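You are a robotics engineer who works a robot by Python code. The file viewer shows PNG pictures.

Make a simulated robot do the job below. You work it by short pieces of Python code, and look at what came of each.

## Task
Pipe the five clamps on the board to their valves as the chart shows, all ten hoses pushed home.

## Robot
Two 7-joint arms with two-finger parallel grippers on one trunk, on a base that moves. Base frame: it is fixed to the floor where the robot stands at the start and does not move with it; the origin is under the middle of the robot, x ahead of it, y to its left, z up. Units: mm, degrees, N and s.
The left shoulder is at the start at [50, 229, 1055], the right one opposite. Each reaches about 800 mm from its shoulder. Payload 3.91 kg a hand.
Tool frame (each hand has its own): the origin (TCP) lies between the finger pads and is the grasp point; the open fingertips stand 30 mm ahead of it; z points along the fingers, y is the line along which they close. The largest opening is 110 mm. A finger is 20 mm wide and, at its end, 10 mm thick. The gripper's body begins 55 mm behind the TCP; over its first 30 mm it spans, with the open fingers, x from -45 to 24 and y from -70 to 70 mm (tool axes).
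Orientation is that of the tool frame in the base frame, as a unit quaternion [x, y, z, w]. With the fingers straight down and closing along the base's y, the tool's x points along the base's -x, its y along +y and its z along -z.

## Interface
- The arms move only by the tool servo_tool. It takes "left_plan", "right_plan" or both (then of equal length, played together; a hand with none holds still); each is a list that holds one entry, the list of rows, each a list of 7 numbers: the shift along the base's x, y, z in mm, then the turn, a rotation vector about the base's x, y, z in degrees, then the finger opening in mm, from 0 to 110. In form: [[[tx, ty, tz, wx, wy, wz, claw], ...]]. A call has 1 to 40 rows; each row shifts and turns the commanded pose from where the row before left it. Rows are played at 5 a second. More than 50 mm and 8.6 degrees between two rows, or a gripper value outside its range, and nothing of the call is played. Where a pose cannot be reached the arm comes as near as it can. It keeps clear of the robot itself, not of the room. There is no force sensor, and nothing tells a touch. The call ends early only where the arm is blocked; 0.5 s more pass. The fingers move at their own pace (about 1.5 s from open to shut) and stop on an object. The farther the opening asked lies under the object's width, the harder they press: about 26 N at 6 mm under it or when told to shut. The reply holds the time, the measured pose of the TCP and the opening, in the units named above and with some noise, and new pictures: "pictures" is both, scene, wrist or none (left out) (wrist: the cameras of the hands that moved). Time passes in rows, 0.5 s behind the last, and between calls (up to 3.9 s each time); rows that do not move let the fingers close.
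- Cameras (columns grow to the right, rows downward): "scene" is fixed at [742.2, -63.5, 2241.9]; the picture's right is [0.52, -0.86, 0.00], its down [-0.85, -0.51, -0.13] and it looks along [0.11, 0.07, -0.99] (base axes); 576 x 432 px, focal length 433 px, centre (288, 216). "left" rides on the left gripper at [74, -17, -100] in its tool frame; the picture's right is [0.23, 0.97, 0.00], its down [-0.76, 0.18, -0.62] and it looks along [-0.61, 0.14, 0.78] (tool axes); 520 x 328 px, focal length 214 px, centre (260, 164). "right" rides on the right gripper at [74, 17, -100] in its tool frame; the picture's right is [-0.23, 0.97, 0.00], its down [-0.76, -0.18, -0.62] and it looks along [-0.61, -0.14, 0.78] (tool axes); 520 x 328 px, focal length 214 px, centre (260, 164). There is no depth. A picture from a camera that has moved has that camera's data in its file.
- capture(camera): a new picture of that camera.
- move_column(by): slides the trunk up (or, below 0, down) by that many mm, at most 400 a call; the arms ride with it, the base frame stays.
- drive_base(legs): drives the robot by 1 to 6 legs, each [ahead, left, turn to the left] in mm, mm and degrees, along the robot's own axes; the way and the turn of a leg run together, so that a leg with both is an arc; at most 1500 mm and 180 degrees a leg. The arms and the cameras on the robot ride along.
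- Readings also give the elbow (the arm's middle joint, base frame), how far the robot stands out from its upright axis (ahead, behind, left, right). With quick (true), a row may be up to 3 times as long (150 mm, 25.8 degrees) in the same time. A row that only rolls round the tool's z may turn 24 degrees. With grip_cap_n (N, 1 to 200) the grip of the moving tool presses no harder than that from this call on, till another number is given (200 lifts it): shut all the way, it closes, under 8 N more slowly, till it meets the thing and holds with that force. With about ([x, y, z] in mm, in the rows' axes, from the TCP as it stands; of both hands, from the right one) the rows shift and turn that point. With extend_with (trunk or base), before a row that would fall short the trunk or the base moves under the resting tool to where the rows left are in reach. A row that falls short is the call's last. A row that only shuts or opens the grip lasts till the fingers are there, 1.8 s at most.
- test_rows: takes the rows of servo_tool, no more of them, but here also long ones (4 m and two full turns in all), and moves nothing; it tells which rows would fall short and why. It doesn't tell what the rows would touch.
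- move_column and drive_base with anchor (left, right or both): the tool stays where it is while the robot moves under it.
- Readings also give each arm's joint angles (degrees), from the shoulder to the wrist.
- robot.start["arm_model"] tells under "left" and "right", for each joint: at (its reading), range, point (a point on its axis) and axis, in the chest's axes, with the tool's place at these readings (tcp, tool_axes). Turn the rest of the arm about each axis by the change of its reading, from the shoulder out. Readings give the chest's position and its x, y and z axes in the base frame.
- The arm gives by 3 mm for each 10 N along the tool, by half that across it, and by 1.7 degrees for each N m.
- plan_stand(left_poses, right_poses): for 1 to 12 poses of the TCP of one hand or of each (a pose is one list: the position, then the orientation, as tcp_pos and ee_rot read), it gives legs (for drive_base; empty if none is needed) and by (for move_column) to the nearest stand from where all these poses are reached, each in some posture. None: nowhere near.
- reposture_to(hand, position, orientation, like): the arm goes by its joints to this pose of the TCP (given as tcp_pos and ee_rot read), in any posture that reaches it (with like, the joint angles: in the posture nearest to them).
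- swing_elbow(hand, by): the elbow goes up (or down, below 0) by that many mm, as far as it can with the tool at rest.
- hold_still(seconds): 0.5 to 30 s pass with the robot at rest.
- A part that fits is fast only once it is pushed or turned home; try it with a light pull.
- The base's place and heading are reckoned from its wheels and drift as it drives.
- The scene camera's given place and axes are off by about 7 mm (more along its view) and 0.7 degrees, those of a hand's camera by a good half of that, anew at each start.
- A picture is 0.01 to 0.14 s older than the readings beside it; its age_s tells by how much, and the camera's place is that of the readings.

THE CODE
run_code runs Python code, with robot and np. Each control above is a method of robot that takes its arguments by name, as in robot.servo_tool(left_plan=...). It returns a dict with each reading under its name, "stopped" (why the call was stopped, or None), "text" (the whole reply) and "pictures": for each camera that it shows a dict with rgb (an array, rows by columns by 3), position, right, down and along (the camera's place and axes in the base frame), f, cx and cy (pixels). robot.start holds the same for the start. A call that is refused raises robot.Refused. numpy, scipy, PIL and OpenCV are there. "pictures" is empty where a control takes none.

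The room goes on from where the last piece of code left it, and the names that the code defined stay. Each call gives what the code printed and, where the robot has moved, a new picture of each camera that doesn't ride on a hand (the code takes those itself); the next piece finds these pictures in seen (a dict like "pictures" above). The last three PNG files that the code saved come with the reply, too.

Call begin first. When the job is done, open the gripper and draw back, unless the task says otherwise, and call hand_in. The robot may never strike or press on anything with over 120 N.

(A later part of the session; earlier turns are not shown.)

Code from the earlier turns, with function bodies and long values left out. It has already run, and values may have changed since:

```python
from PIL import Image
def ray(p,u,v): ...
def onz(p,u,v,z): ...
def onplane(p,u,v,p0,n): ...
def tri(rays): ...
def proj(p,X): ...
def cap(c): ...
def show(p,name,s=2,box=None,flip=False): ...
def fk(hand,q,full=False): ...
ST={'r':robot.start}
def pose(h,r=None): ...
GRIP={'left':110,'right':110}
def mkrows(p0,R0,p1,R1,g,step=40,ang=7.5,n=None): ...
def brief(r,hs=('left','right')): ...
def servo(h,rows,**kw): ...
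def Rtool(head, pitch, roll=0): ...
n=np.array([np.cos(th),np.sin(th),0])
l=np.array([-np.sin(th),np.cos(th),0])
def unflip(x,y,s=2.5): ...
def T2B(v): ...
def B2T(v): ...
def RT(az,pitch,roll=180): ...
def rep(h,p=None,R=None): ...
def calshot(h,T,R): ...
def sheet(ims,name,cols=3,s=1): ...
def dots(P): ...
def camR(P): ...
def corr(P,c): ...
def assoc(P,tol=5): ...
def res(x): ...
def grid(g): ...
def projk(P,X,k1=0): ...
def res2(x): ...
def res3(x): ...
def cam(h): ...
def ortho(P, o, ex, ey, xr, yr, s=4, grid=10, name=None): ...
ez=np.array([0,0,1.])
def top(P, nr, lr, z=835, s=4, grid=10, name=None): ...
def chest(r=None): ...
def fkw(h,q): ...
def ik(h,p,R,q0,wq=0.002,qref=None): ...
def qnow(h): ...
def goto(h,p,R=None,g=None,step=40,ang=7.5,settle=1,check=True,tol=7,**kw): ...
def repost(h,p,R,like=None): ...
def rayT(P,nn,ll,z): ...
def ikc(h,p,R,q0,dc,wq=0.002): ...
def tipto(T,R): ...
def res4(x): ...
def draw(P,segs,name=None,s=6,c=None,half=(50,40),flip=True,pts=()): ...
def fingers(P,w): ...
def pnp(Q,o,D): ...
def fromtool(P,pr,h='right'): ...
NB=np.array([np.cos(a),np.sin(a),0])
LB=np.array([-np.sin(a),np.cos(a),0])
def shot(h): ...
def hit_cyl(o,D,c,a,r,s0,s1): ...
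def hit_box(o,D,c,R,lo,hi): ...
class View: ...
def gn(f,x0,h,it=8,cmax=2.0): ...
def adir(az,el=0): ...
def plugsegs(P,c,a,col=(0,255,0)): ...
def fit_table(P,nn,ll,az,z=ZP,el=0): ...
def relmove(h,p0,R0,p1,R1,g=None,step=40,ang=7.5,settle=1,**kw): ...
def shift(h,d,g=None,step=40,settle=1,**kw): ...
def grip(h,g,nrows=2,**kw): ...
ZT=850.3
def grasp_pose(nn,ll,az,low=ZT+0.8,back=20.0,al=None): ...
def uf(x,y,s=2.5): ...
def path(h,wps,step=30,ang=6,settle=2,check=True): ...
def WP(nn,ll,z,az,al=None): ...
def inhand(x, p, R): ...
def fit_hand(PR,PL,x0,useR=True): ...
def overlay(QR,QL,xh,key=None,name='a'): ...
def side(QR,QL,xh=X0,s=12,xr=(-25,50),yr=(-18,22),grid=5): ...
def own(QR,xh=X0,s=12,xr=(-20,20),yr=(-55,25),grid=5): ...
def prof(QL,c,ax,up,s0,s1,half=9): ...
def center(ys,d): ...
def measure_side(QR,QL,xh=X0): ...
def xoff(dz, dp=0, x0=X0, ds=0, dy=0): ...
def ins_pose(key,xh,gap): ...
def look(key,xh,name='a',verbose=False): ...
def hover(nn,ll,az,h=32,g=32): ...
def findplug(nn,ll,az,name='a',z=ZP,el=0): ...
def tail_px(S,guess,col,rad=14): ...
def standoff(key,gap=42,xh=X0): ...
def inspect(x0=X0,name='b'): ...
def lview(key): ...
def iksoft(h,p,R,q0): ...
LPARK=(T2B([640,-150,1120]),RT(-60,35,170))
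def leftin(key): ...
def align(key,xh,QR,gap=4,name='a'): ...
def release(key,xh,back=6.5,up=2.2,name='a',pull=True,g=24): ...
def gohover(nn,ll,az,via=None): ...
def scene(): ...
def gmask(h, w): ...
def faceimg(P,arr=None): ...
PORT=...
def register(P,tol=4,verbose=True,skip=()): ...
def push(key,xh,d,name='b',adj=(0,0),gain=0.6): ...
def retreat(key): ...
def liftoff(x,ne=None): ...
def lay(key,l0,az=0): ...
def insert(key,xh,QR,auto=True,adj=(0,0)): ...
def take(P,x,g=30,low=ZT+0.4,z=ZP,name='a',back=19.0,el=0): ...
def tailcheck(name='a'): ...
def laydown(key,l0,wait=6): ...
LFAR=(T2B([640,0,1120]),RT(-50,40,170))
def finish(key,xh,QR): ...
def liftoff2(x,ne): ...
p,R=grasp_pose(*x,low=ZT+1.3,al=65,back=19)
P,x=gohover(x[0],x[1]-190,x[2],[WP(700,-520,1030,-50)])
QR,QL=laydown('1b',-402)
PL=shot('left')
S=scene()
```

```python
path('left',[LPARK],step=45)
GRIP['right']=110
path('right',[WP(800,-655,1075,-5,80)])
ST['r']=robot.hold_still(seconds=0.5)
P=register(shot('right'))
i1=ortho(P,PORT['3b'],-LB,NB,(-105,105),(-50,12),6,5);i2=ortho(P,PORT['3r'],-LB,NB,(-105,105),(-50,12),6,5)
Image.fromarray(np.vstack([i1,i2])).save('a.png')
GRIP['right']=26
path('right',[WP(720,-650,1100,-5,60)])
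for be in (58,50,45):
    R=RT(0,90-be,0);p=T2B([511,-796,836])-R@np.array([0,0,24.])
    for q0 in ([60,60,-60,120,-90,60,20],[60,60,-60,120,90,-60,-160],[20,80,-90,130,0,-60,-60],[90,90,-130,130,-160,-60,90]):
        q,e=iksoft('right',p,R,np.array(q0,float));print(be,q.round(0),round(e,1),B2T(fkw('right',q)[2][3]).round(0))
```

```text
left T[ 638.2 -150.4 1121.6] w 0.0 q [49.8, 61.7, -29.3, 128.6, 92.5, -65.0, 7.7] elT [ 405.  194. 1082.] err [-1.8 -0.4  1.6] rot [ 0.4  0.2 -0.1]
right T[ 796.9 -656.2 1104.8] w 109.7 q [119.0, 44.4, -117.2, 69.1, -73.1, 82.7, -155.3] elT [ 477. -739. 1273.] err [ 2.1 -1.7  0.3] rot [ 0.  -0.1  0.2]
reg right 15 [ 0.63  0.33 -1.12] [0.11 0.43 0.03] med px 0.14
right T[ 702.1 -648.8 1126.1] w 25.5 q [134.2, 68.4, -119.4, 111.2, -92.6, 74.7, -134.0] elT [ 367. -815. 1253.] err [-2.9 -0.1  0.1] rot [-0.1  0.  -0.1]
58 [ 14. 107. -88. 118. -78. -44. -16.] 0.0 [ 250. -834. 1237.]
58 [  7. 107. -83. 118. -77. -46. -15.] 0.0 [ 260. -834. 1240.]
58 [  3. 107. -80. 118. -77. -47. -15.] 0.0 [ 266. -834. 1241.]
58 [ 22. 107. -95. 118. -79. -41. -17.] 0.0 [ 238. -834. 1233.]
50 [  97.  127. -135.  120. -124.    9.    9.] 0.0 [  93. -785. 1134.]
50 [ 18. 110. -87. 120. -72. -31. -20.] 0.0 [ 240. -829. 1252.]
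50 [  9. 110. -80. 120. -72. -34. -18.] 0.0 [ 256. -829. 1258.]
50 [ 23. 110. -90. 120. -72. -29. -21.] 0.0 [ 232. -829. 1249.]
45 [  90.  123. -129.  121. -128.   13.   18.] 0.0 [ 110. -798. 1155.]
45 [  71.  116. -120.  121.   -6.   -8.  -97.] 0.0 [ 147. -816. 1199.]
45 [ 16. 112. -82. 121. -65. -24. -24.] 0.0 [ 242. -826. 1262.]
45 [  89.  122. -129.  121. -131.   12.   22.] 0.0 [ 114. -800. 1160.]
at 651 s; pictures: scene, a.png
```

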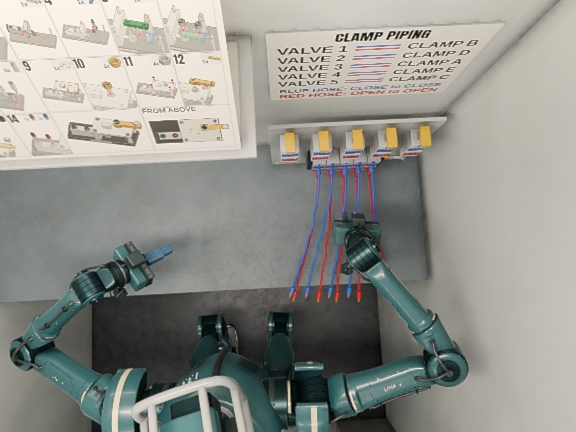

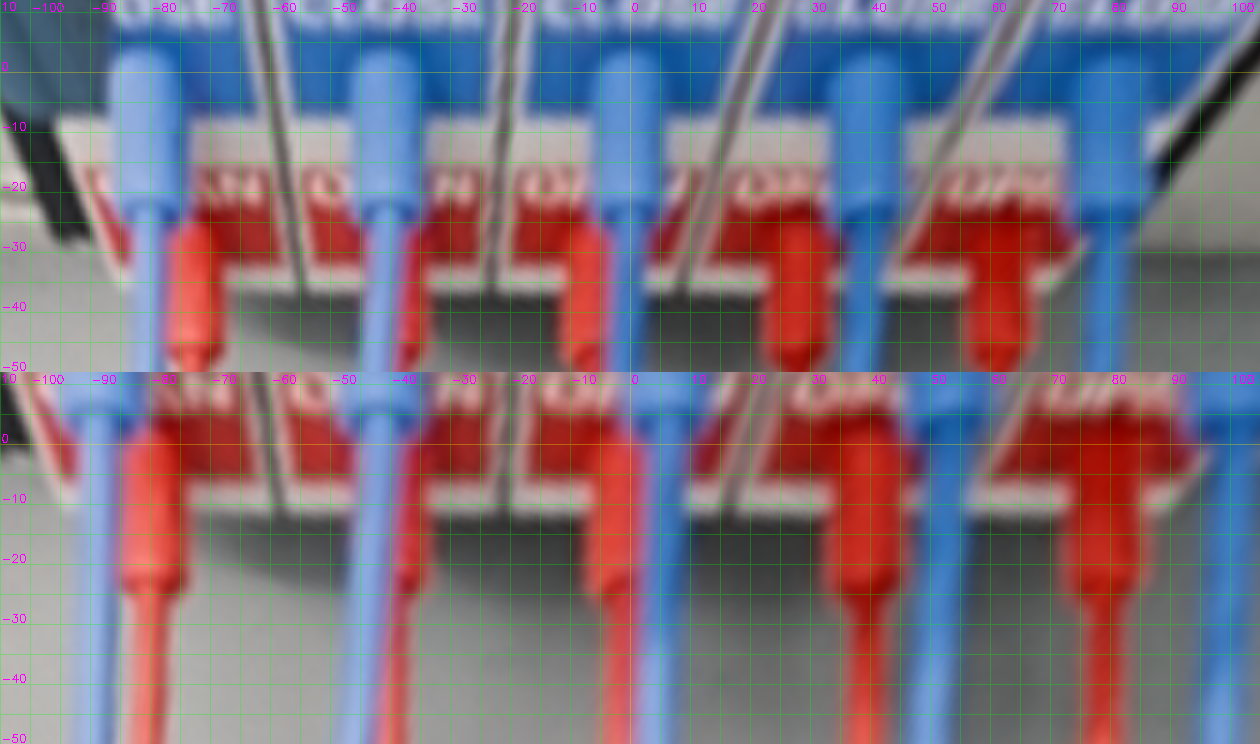

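```python
GRIP['right']=60
path('right',[WP(600,-740,1000,-5,65),WP(490,-770,900,-3,68)],step=25)
ST['r']=robot.hold_still(seconds=0.5);PA=shot('right')
path('right',[WP(470,-730,885,-15,68)],step=25)
ST['r']=robot.hold_still(seconds=0.5);PB=shot('right')
show(PA,'a',2.5,flip=True);show(PB,'b',2.5,flip=True)
```

```text
right T[ 479.2 -768.   924.6] w 59.4 q [114.0, 128.2, -118.7, 132.9, -111.1, 71.4, -168.9] elT [ 110. -784. 1090.] err [ 0.4  1.4 -3.2] rot [-0.  -0.2 -0.1]
right T[ 458.6 -727.7  910.7] w 59.4 q [109.1, 128.6, -123.1, 143.1, -123.7, 70.7, -145.3] elT [  97. -783. 1101.] err [-0.6 -0.6 -2.1] rot [-0.1  0.1  0.2]
at 657 s; pictures: scene, a.png, b.png
```

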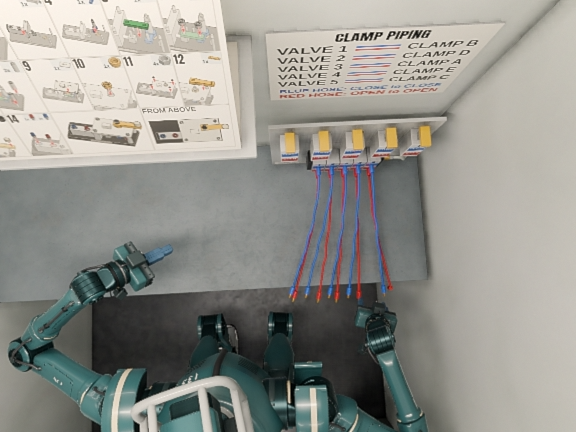

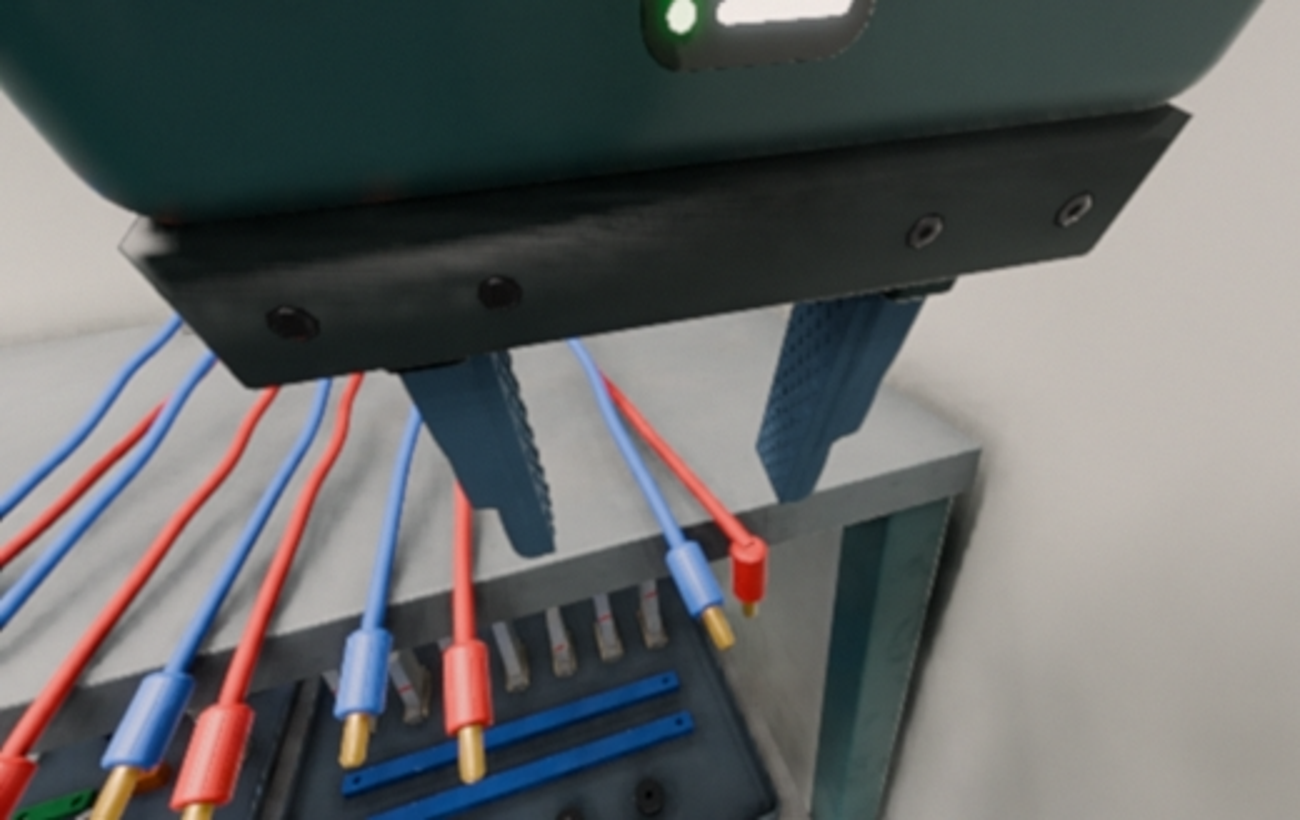

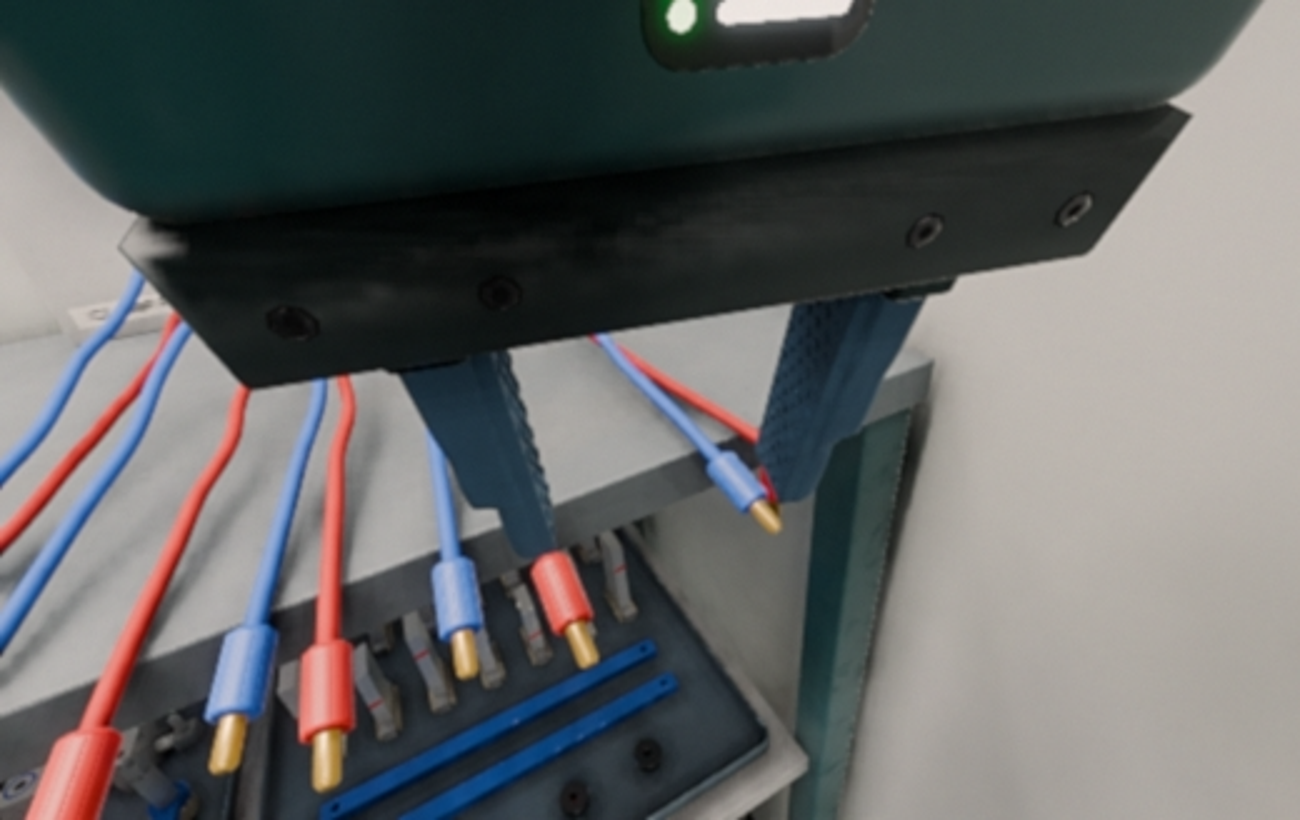

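```python
for k,a,b in [('5b tip',(724,641),(773,525)),('5b rear',(682,550),(722,463)),('4r tip',(473,773),(588,660)),('4r rear',(465,650),(551,562)),('4b tip',(353,757),(466,671)),('4b rear',(372,637),(454,565)),('3r rear',(232,710),(327,648)),('3b rear',(172,680),(254,633))]:
    x_,e=tri([ray(PA,*uf(*a)),ray(PB,*uf(*b))]);print(k,B2T(x_),np.round(e,1))
for uv in [(749,545),(750,612)]:
    print(B2T(onplane(PA,*uf(*uv),T2B([512,0,0]),n)))
print('edge',B2T(onz(PA,*uf(750,515),ZT)),B2T(onz(PA,*uf(500,578),ZT)))
S=scene();top(S,(440,620),(-860,-600),845,4,20,'a');
```

```text
5b tip [ 486.59 -785.25  832.42] [0.1 0.1]
5b rear [ 517.74 -781.83  845.62] [1.1 1.1]
4r tip [ 471.2  -701.34  829.25] [0.3 0.3]
4r rear [ 502.31 -701.96  844.12] [0.2 0.2]
4b tip [ 486.08 -666.36  830.91] [0.4 0.4]
4b rear [ 515.88 -671.92  846.89] [0.1 0.1]
3r rear [ 506.68 -630.65  841.87] [0.1 0.1]
3b rear [ 518.73 -611.99  848.22] [0.2 0.2]
[ 512.   -805.74  846.6 ]
[ 512.   -806.2   809.71]
edge [ 523.3  -811.22  850.3 ] [ 524.24 -715.05  850.3 ]
at 657 s; pictures: a.png
```

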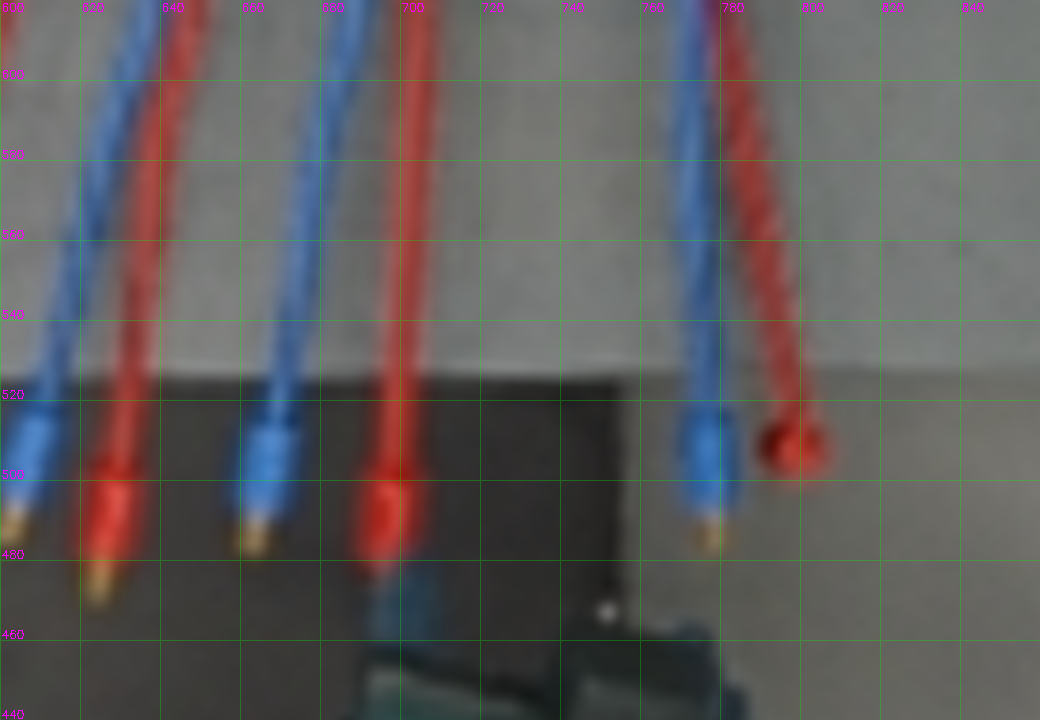

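```python
GRIP['right']=20
path('right',[WP(483,-785,880,-8,78),WP(483,-785,826,-8,78)],step=12)
path('right',[WP(483,-738,826,-8,78)],step=6)
path('right',[WP(483,-742,880,-8,78)],step=15)
GRIP['right']=50
path('right',[WP(480,-790,900,-8,70)],step=20)
ST['r']=robot.hold_still(seconds=0.5);PA=shot('right');show(PA,'a',2,flip=True)
```

```text
right T[ 477.4 -785.3  858.9] w 20.4 q [100.7, 114.9, -122.5, 123.3, -111.1, 62.6, -158.7] elT [ 152. -819. 1132.] err [ 0.6 -1.1  3.6] rot [-0.  -0.  -0.1]
right T[ 476.1 -736.5  852.8] w 20.4 q [92.6, 109.2, -122.4, 129.9, -118.3, 58.1, -144.0] elT [ 180. -829. 1158.] err [-0.8  0.6 -2.5] rot [ 0.   0.1 -0.1]
right T[ 479.3 -741.1  910.1] w 20.4 q [93.2, 113.8, -110.0, 133.3, -108.8, 67.9, -150.1] elT [ 160. -825. 1158.] err [2.4 0.1 0.8] rot [ 0.1 -0.1  0.5]
right T[ 468.6 -787.5  928.6] w 50.6 q [96.1, 124.3, -108.4, 130.6, -107.2, 63.1, -163.2] elT [ 106. -799. 1154.] err [-1.2  1.1  0.4] rot [-0.1  0.2  0.1]
at 664 s; pictures: scene, a.png
```

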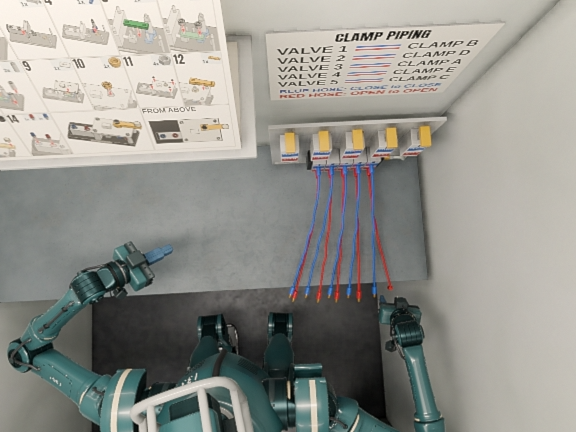

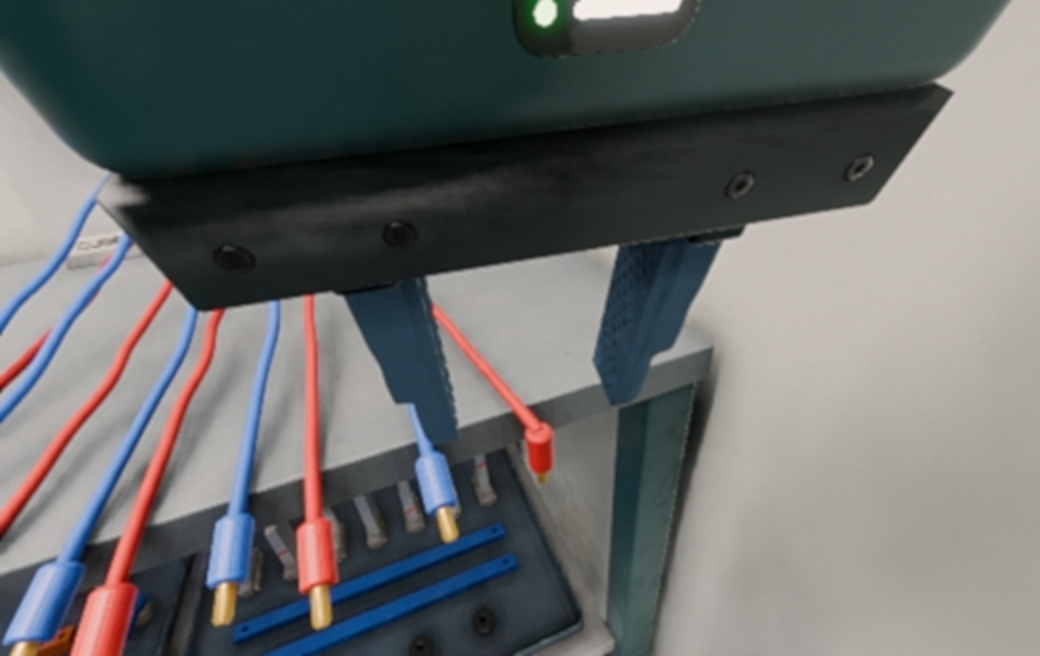

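```python
def WR(nn,ll,z,az,al,roll):
    R=RT(az,al,roll);return tipto([nn,ll,z],R),R
def test(h,wps):
    p0,R0=pose(h);rows=[]
    for p,R in wps: rows+=mkrows(p0,R0,p,R,GRIP[h],n=1);p0,R0=p,R
    print(robot.test_rows(**{h+'_plan':[rows]})['text'])
GRIP['right']=34
path('right',[WP(540,-770,960,-8,65),WP(620,-700,1000,-5,55),WR(620,-700,1000,-5,55,270),WR(620,-700,1000,0,55,360)],step=35,ang=8)
BE=52
down=[WR(520,-780,920,0,48,360),WR(470,-803,875,0,90-BE,360),WR(511,-805,834,0,90-BE,360)]
up=[WR(505,-800,870,0,90-BE,360),WR(560,-760,980,0,40,360),WR(620,-720,1040,0,42,360),WR(640,-700,1060,0,45,270),WR(660,-690,1075,0,BE,180),WR(870,-662,1074,0,BE,180)]
test('right',down+up)
```

```text
right T[ 604.9 -701.9 1025.3] w 33.5 q [102.7, 100.6, -98.9, 132.1, -108.4, 64.6, 35.3] elT [ 228. -839. 1157.] err [ 2.1 -1.9  0.7] rot [ 0.3  0.  -0.3]
every row is in reach
at 671 s; pictures: scene
```

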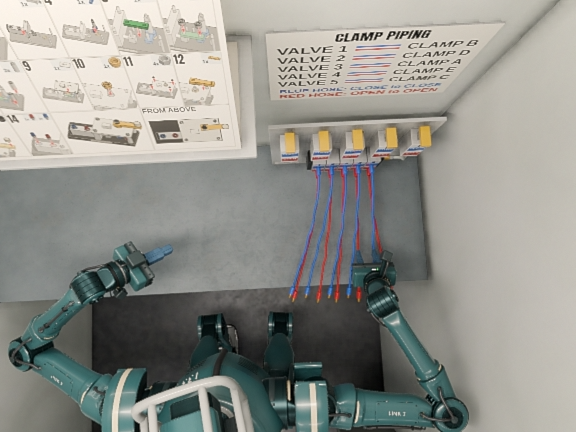

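```python
path('right',down[:2],step=20)
ST['r']=robot.hold_still(seconds=0.5);PA=shot('right');print(ST['r']['stands out'])
path('right',[WR(475,-803,845,0,90-BE,360)],step=15)
ST['r']=robot.hold_still(seconds=0.5);PB=shot('right')
show(PA,'a',3,box=(130,0,400,200));show(PB,'b',3,box=(130,0,400,200))
```

```text
right T[ 443.9 -801.3  893.6] w 33.5 q [92.4, 140.4, -127.1, 124.7, -78.4, 13.3, -40.8] elT [  35. -739. 1156.] err [-2.4  1.7  0.1] rot [-0.1 -0.  -0. ]
[449.0, 295.0, 572.0, 555.0]
right T[ 452.9 -803.4  862. ] w 33.5 q [96.4, 136.7, -134.1, 120.4, -79.3, 9.6, -42.3] elT [  52. -752. 1139.] err [ 1.5 -0.4 -1.5] rot [-0.2 -0.   0.1]
at 676 s; pictures: scene, a.png, b.png
```

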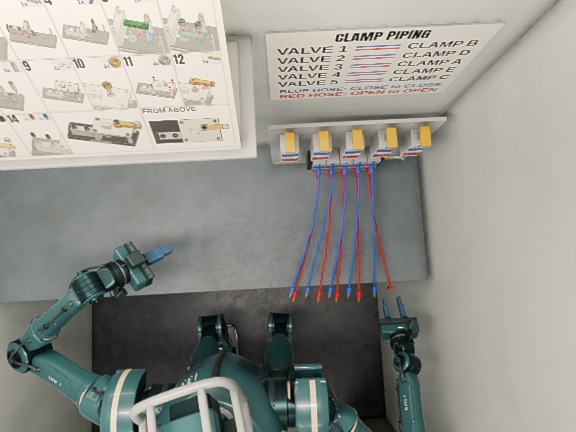

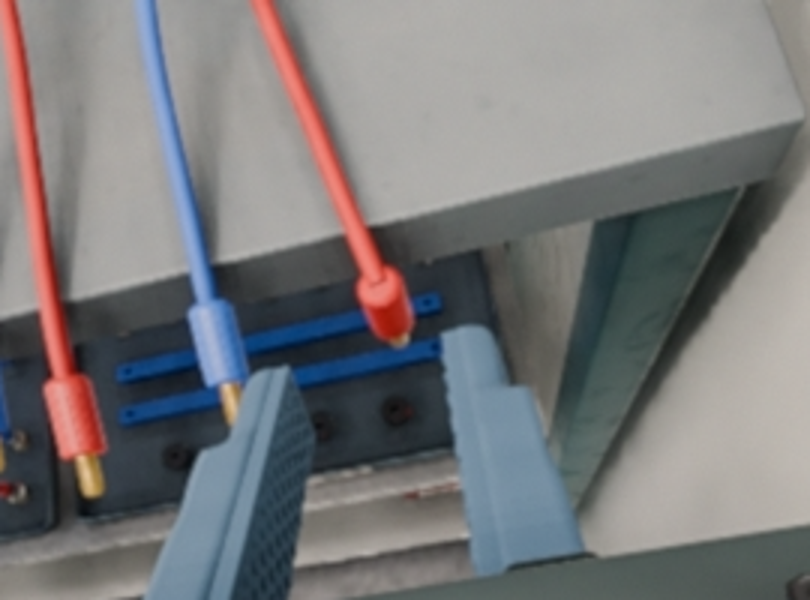

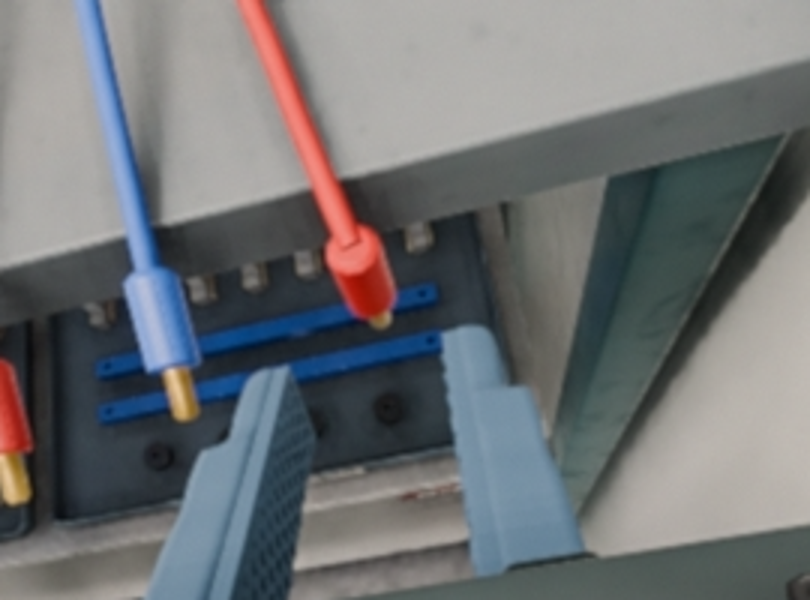

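```python
f3=lambda x,y:(130+x/3,y/3)
r1,e=tri([ray(PA,*f3(378,284)),ray(PB,*f3(352,249))]);print(B2T(r1),e)
r2,e=tri([ray(PA,*f3(400,340)),ray(PB,*f3(380,319))]);print(B2T(r2),e)
for P_,uv in ((PA,(378,284)),(PB,(352,249))): print(B2T(onz(P_,*f3(*uv),846)))
print('edge',B2T(onz(PB,*f3(400,168),ZT)),B2T(onz(PB,*f3(250,208),ZT)))
c5=T2B([511,-806,822.5]);a5=-ez
sheet([draw(P_,plugsegs(P_,c5,a5),None,8,half=(30,30),flip=False) for P_ in (PA,PB)],'a',2)
```

```text
[ 513.45 -802.99  843.69] [0.21849562306607198, 0.21849562306622297]
[ 506.22 -804.62  820.03] [0.1106060055501454, 0.11060600555059516]
[ 511.9  -803.05  846.  ]
[ 511.94 -803.52  846.  ]
edge [ 527.53 -818.5   850.3 ] [ 526.85 -780.35  850.3 ]
at 676 s; pictures: a.png
```

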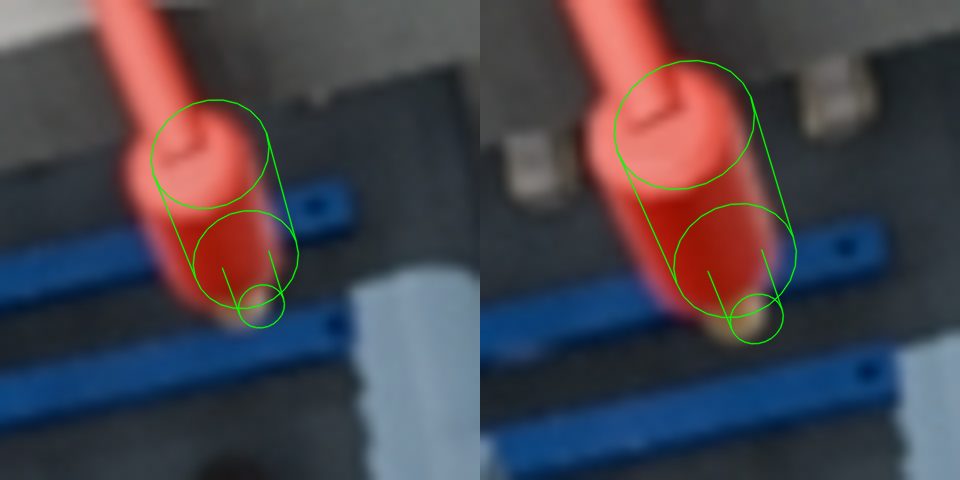

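```python
def mkxh(be,along=20,up=8):
    b=np.radians(be);a=np.array([-np.sin(b),0,np.cos(b)]);u=np.array([-np.cos(b),0,-np.sin(b)])
    return np.r_[np.array([10,0,30.])+a*along+u*up,be,0]
XH=mkxh(BE);print(XH,mkxh(58,21.1,5.9))
c5=T2B([512,-803.3,821.7]);R=RT(0,90-BE,360);p=c5-R@XH[:3]
relmove('right',PB['tp'],PB['tR'],p-R[:,2]*14,R,g=30,step=10)
P=shot('right');i1=draw(P,plugsegs(P,c5,a5),None,8,half=(35,30),flip=False)
relmove('right',P['tp'],P['tR'],p,R,step=5)
P=shot('right');print(B2T(P['tp']-p));c,a=inhand(XH,P['tp'],P['tR']);i2=draw(P,plugsegs(P,c,a),None,8,half=(35,30),flip=False)
sheet([i1,i2],'a',2);rep('right')
```

```text
[-10.69   0.    36.01  52.     0.  ] [-11.02   0.    36.18  58.     0.  ]
[-0.08 -0.03  1.38]
right T[ 490.5 -803.   854.2] w 30.4 q [77.0, 117.5, -128.2, 118.6, -70.8, -10.0, -36.6] elT [ 136. -812. 1194.]
at 678 s; pictures: scene, a.png
```

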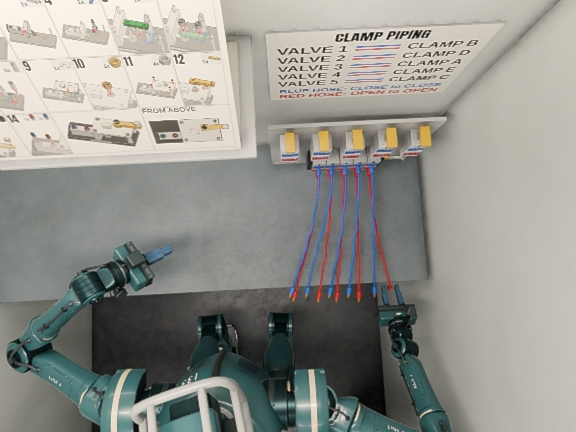

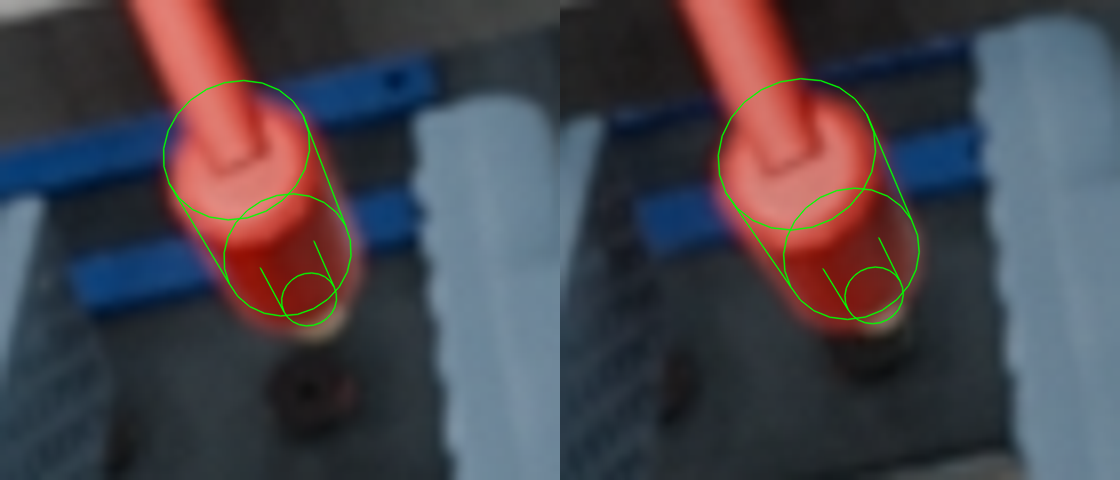

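```python
grip('right',0,2);print(ST['r']['right_width'])
path('left',[(T2B([680,-330,1120]),RT(-70,28,170))],step=45)
path('right',[WR(506,-802,875,0,90-BE,360),WR(560,-775,980,0,40,360),WR(630,-740,1040,0,42,360)],step=15)
PL1=shot('left')
path('right',[WR(650,-730,1060,0,45,270),WR(670,-720,1080,0,BE,180)],step=15,ang=6)
PL=shot('left');sheet([PL1['rgb'][::-1,::-1],PL['rgb'][::-1,::-1]],'b',2,1.5)
```

```text
11.5
left T[ 681.7 -331.  1119.3] w 0.0 q [60.2, 28.8, -47.8, 113.7, 72.6, -60.8, 11.3] elT [ 522.   62. 1047.] err [ 1.7 -1.  -0.7] rot [-0.4  0.3  0.4]
right T[ 606.9 -739.6 1060.2] w 11.5 q [6.0, 139.6, -39.0, 131.8, -21.4, -7.8, -33.1] elT [ 256. -745. 1400.] err [-0.8  0.4  0.1] rot [-0.4 -0.2 -0.1]
right T[ 652.7 -720.5 1103.8] w 11.5 q [8.4, 125.0, -15.4, 120.9, -81.5, 34.0, -148.9] elT [ 259. -788. 1351.] err [ 1.2 -0.5  0.2] rot [-0.1 -0.2 -0.3]
at 692 s; pictures: scene, b.png
```

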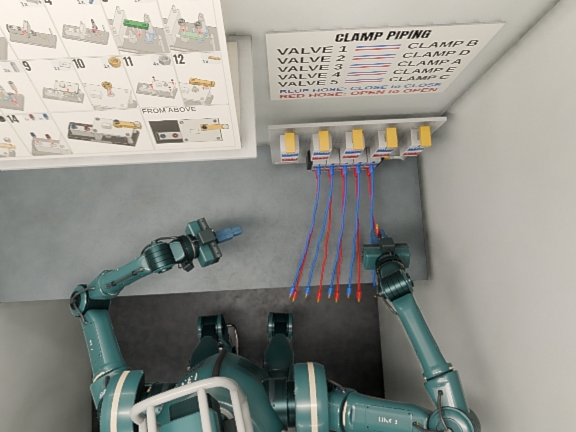

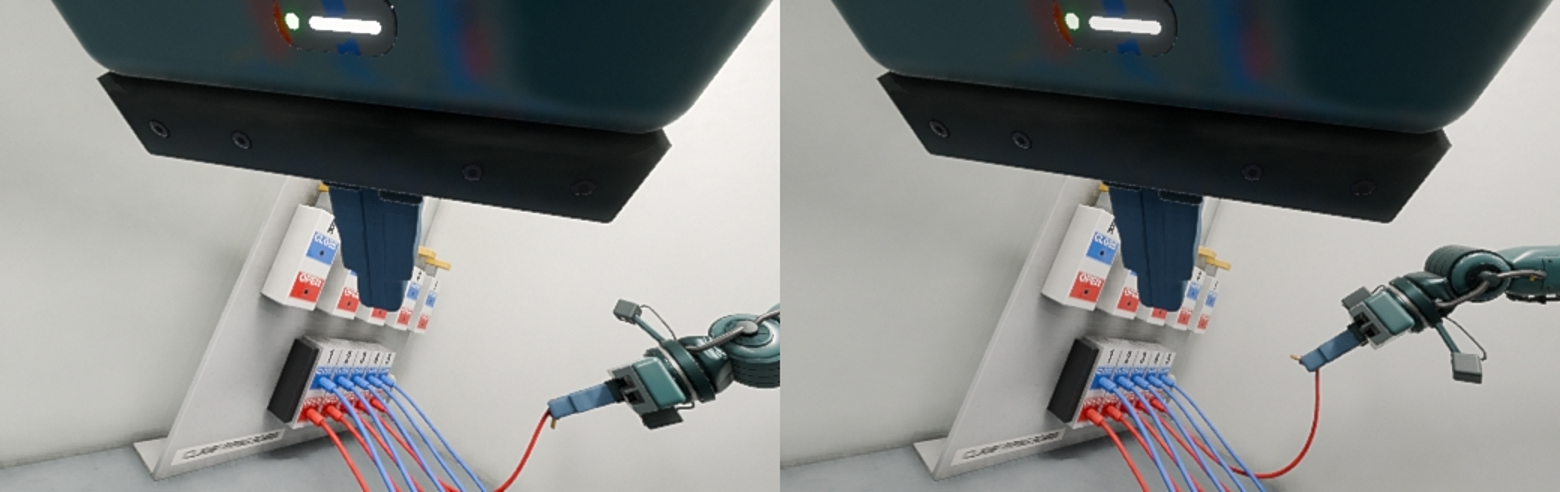

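```python
path('right',[WR(760,-690,1085,0,BE,180),standoff('Cr',42,XH)],step=20)
path('left',[lview('Cr')],step=40)
QR,QL=inspect(XH);show(QL,'a',2,flip=True)
```

```text
right T[ 796.2 -662.7 1095.6] w 11.5 q [-35.9, 133.6, 23.5, 95.7, -77.8, 35.2, -145.2] elT [ 410. -754. 1341.] err [-0.9 -0.2 -0.1] rot [-0.1  0.2  0.1]
left T[ 785.5 -494.5 1137.2] w 0.0 q [75.8, -4.0, -53.6, 65.3, 73.4, -57.4, -5.4] elT [ 573. -117. 1110.] err [0.5 2.1 1.3] rot [ 0.1 -0.1 -0.1]
reg left 20 [ 0.72  0.76 -0.37] [ 0.06  0.03 -0.14] med px 0.11
reg right 26 [ 0.67  1.32 -0.16] [-0.12  0.32 -0.16] med px 0.12
side (stem, hose): ((1.7000000000000257, 4.6000000000000005), (-2.099999999999961, 4.6000000000000005))
at 697 s; pictures: scene, b.png, a.png
```

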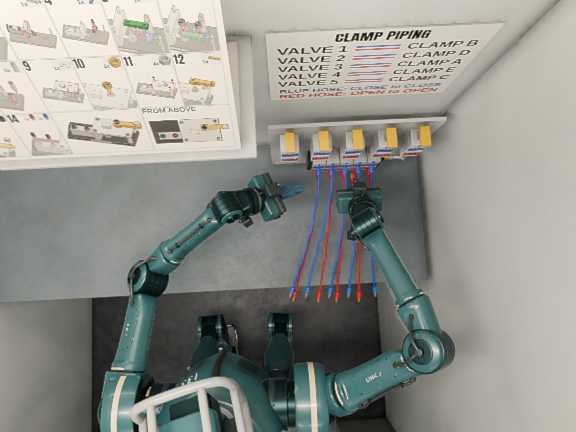

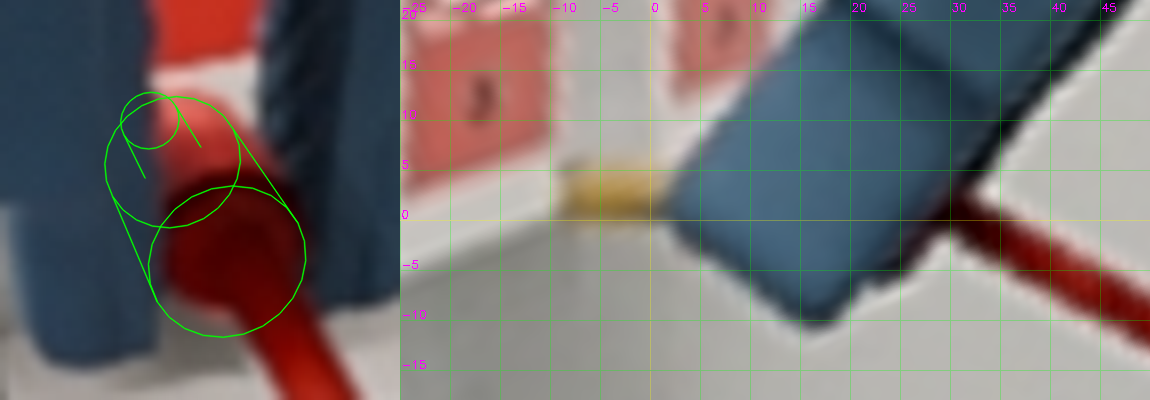

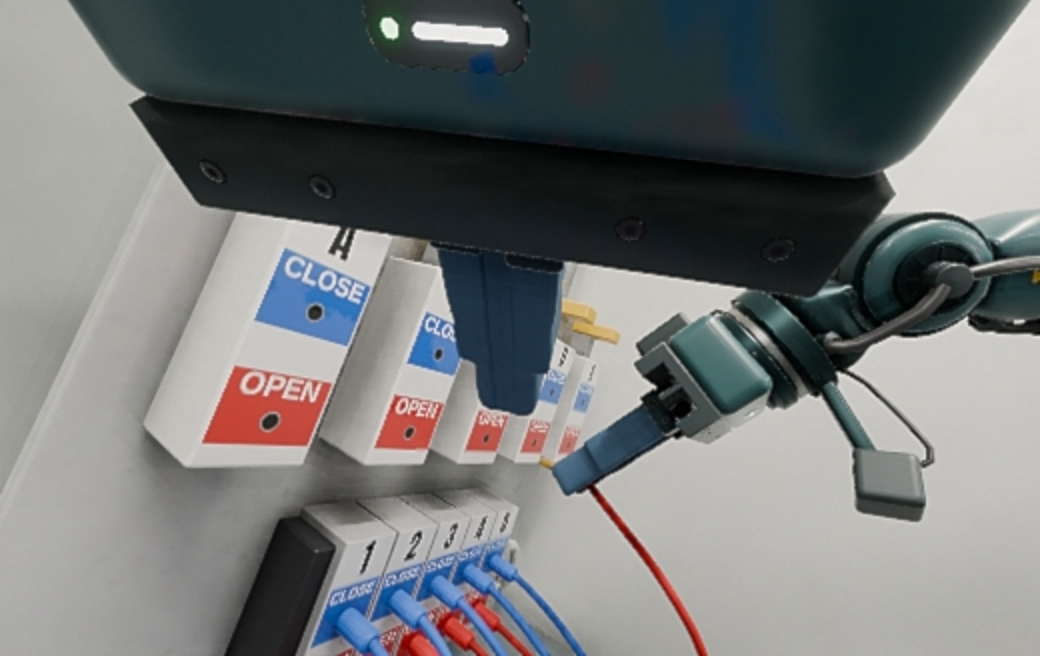

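```python
xh=xoff(2.0,dp=1.0,ds=-4.8,x0=XH)
p,R=ins_pose('Cr',xh,4)
relmove('right',QR['tp'],QR['tR'],p,R,step=12,settle=2)
QR,QL,d=look('Cr',xh,'a')
if np.hypot(d@LB,d[2])>0.9:
    shift('right',(-LB*(d@LB)-ez*d[2])*0.7,settle=2);QR,QL,d=look('Cr',xh,'a')
```

```text
Cr tip rel port: depth -2.6 left 0.5 up 0.1 axis yaw 0.0 pitch 0.4
at 698 s; pictures: scene, a.png
```

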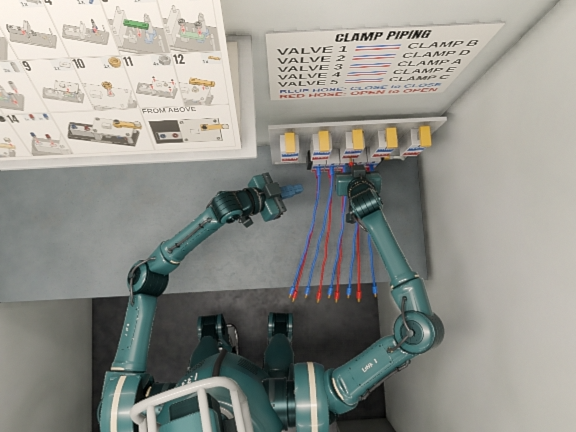

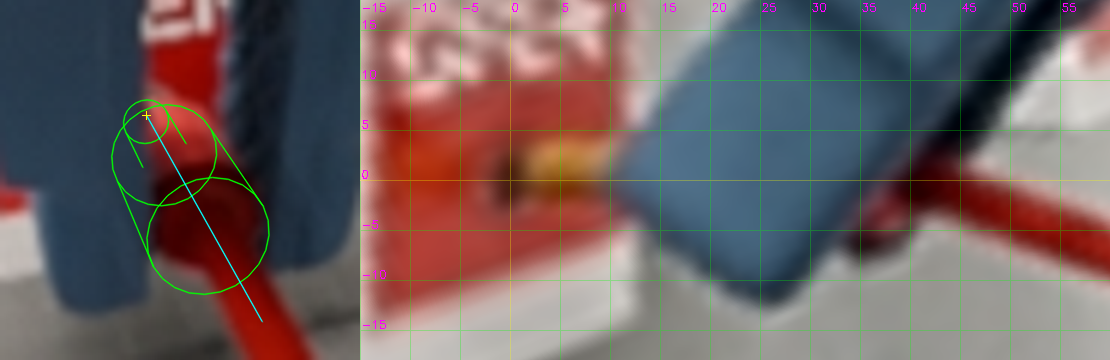

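```python
xh=xoff(1.9,dp=4.5,ds=-4.8,x0=XH)
p,R=ins_pose('Cr',xh,3.5)
relmove('right',QR['tp'],QR['tR'],p,R,step=3,ang=1.5,settle=2)
QR,QL,d=look('Cr',xh,'a')
shift('right',(-LB*(d@LB)-ez*d[2])*0.6+NB*(-1.5-d@NB),step=3);shift('right',NB*6,step=2)
QR,QL,d=look('Cr',xh,None)
if d@NB>2.2:
    shift('right',NB*9-ez*0.6,step=2,settle=2)
    QR,QL,d=look('Cr',xh,'b')
```

```text
Cr tip rel port: depth -4.0 left 0.0 up 0.3 axis yaw -0.0 pitch -0.1
Cr tip rel port: depth 3.1 left 0.4 up 0.1 axis yaw 0.2 pitch -0.1
Cr tip rel port: depth 7.7 left 0.4 up -0.1 axis yaw 0.1 pitch -0.5
at 703 s; pictures: scene, a.png, b.png
```

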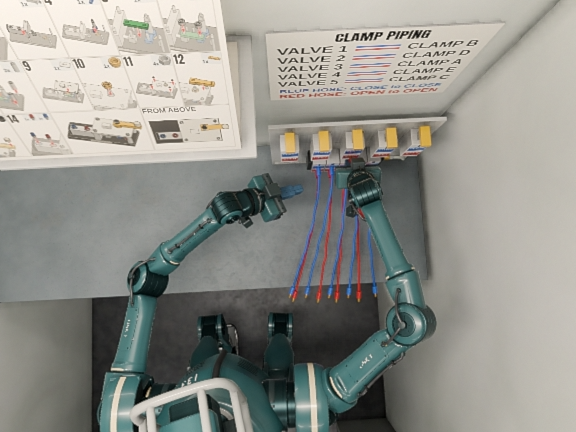

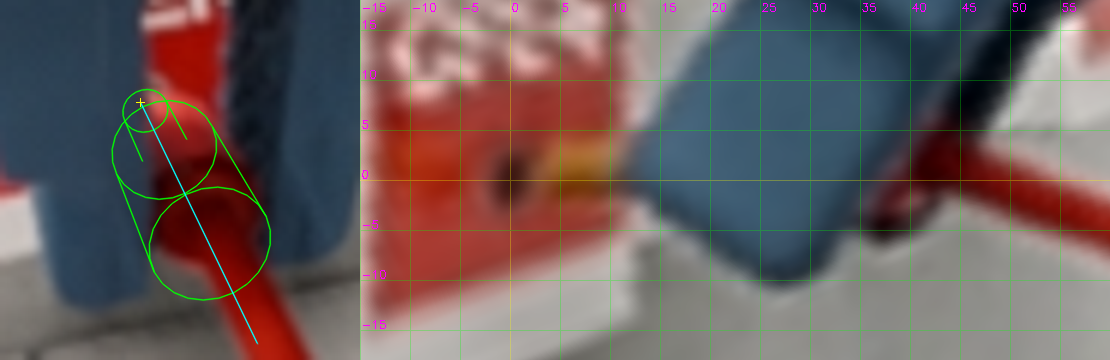

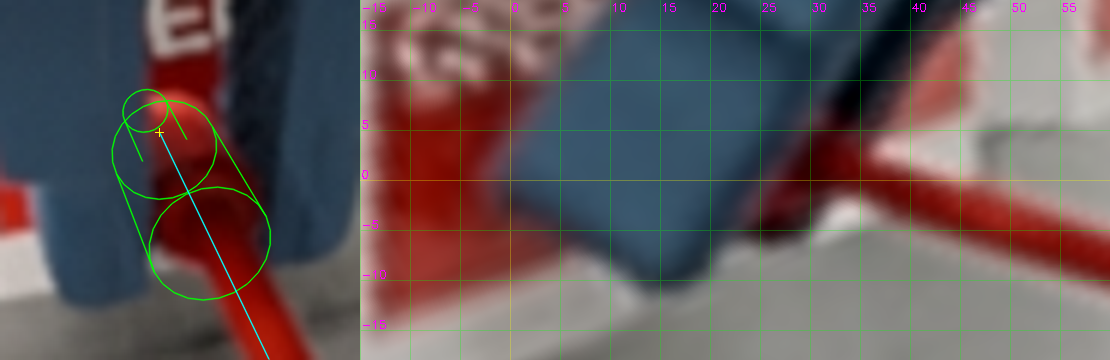

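```python
shift('right',NB*2,step=2,settle=2);QR,QL,d=look('Cr',xh,None);dep=d@NB
shift('right',-NB*4.5+ez*0.6,step=3)
grip('right',19,2)
shift('right',-NB*6,step=3)
grip('right',0,2);print(ST['r']['right_width'])
xh=xoff(0,ds=6,x0=xh)
QR,QL,d=look('Cr',xh,'a')
shift('right',NB*(13-dep+6.5)-ez*0.8,step=2,settle=2)
QR,QL,d=look('Cr',xh,'b')
```

```text
Cr tip rel port: depth 8.2 left 0.4 up -0.2 axis yaw 0.1 pitch -1.2
11.8
Cr tip rel port: depth 10.6 left 0.1 up 0.8 axis yaw 0.3 pitch -0.2
Cr tip rel port: depth 15.3 left 0.2 up 0.5 axis yaw 0.3 pitch -0.9
at 708 s; pictures: scene, a.png, b.png
```

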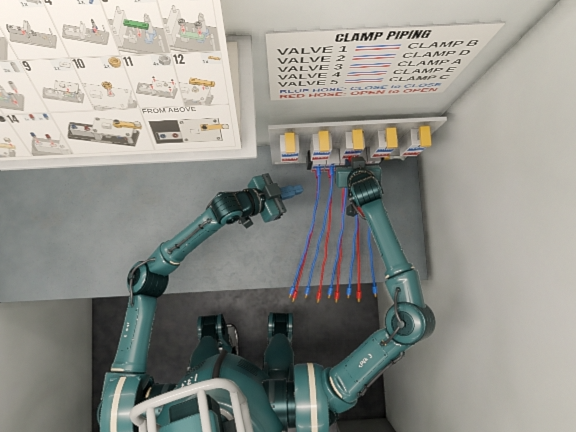

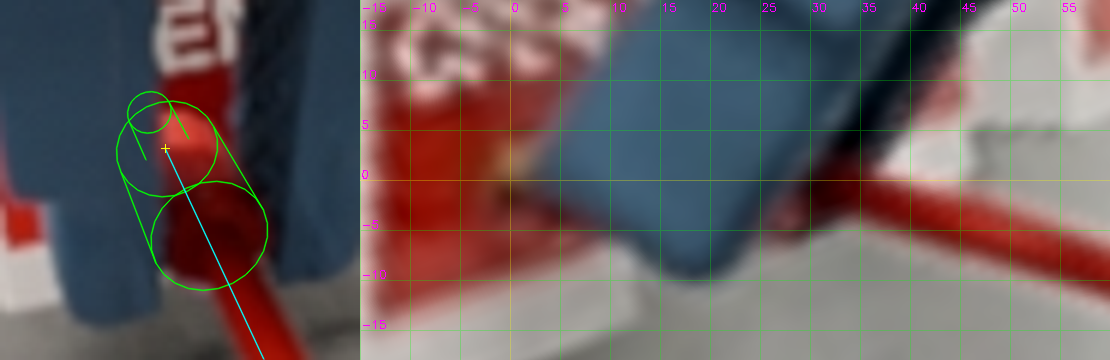

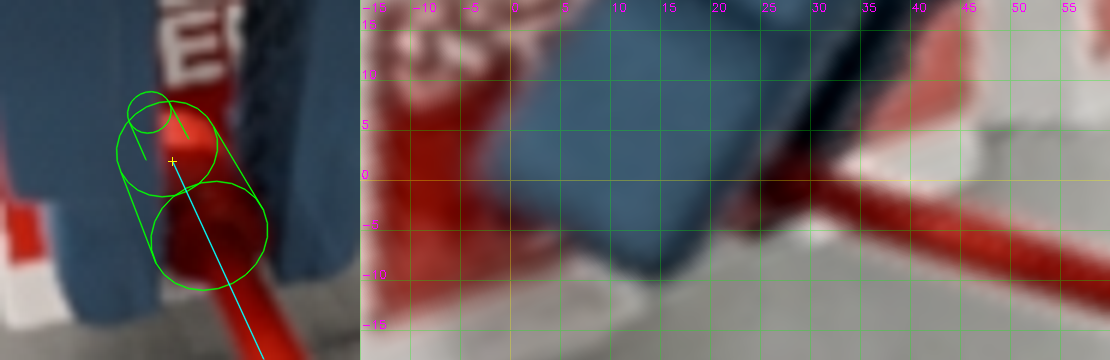

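```python
xh=xoff(0,ds=-2.4,x0=xh)
shift('right',NB*2,step=2,settle=2);QR,QL,d=look('Cr',xh,None)
release('Cr',xh,back=8,up=0.9)
show(shot('left'),'b',2,flip=True)
```

```text
Cr tip rel port: depth 13.0 left 0.3 up 0.4 axis yaw 0.3 pitch -1.2
Cr tip rel port: depth 13.0 left 0.4 up 0.5 axis yaw 0.4 pitch -0.4
Cr tip rel port: depth 13.0 left 0.4 up 0.6 axis yaw 0.3 pitch -0.1
at 713 s; pictures: scene, a.png, b.png
```

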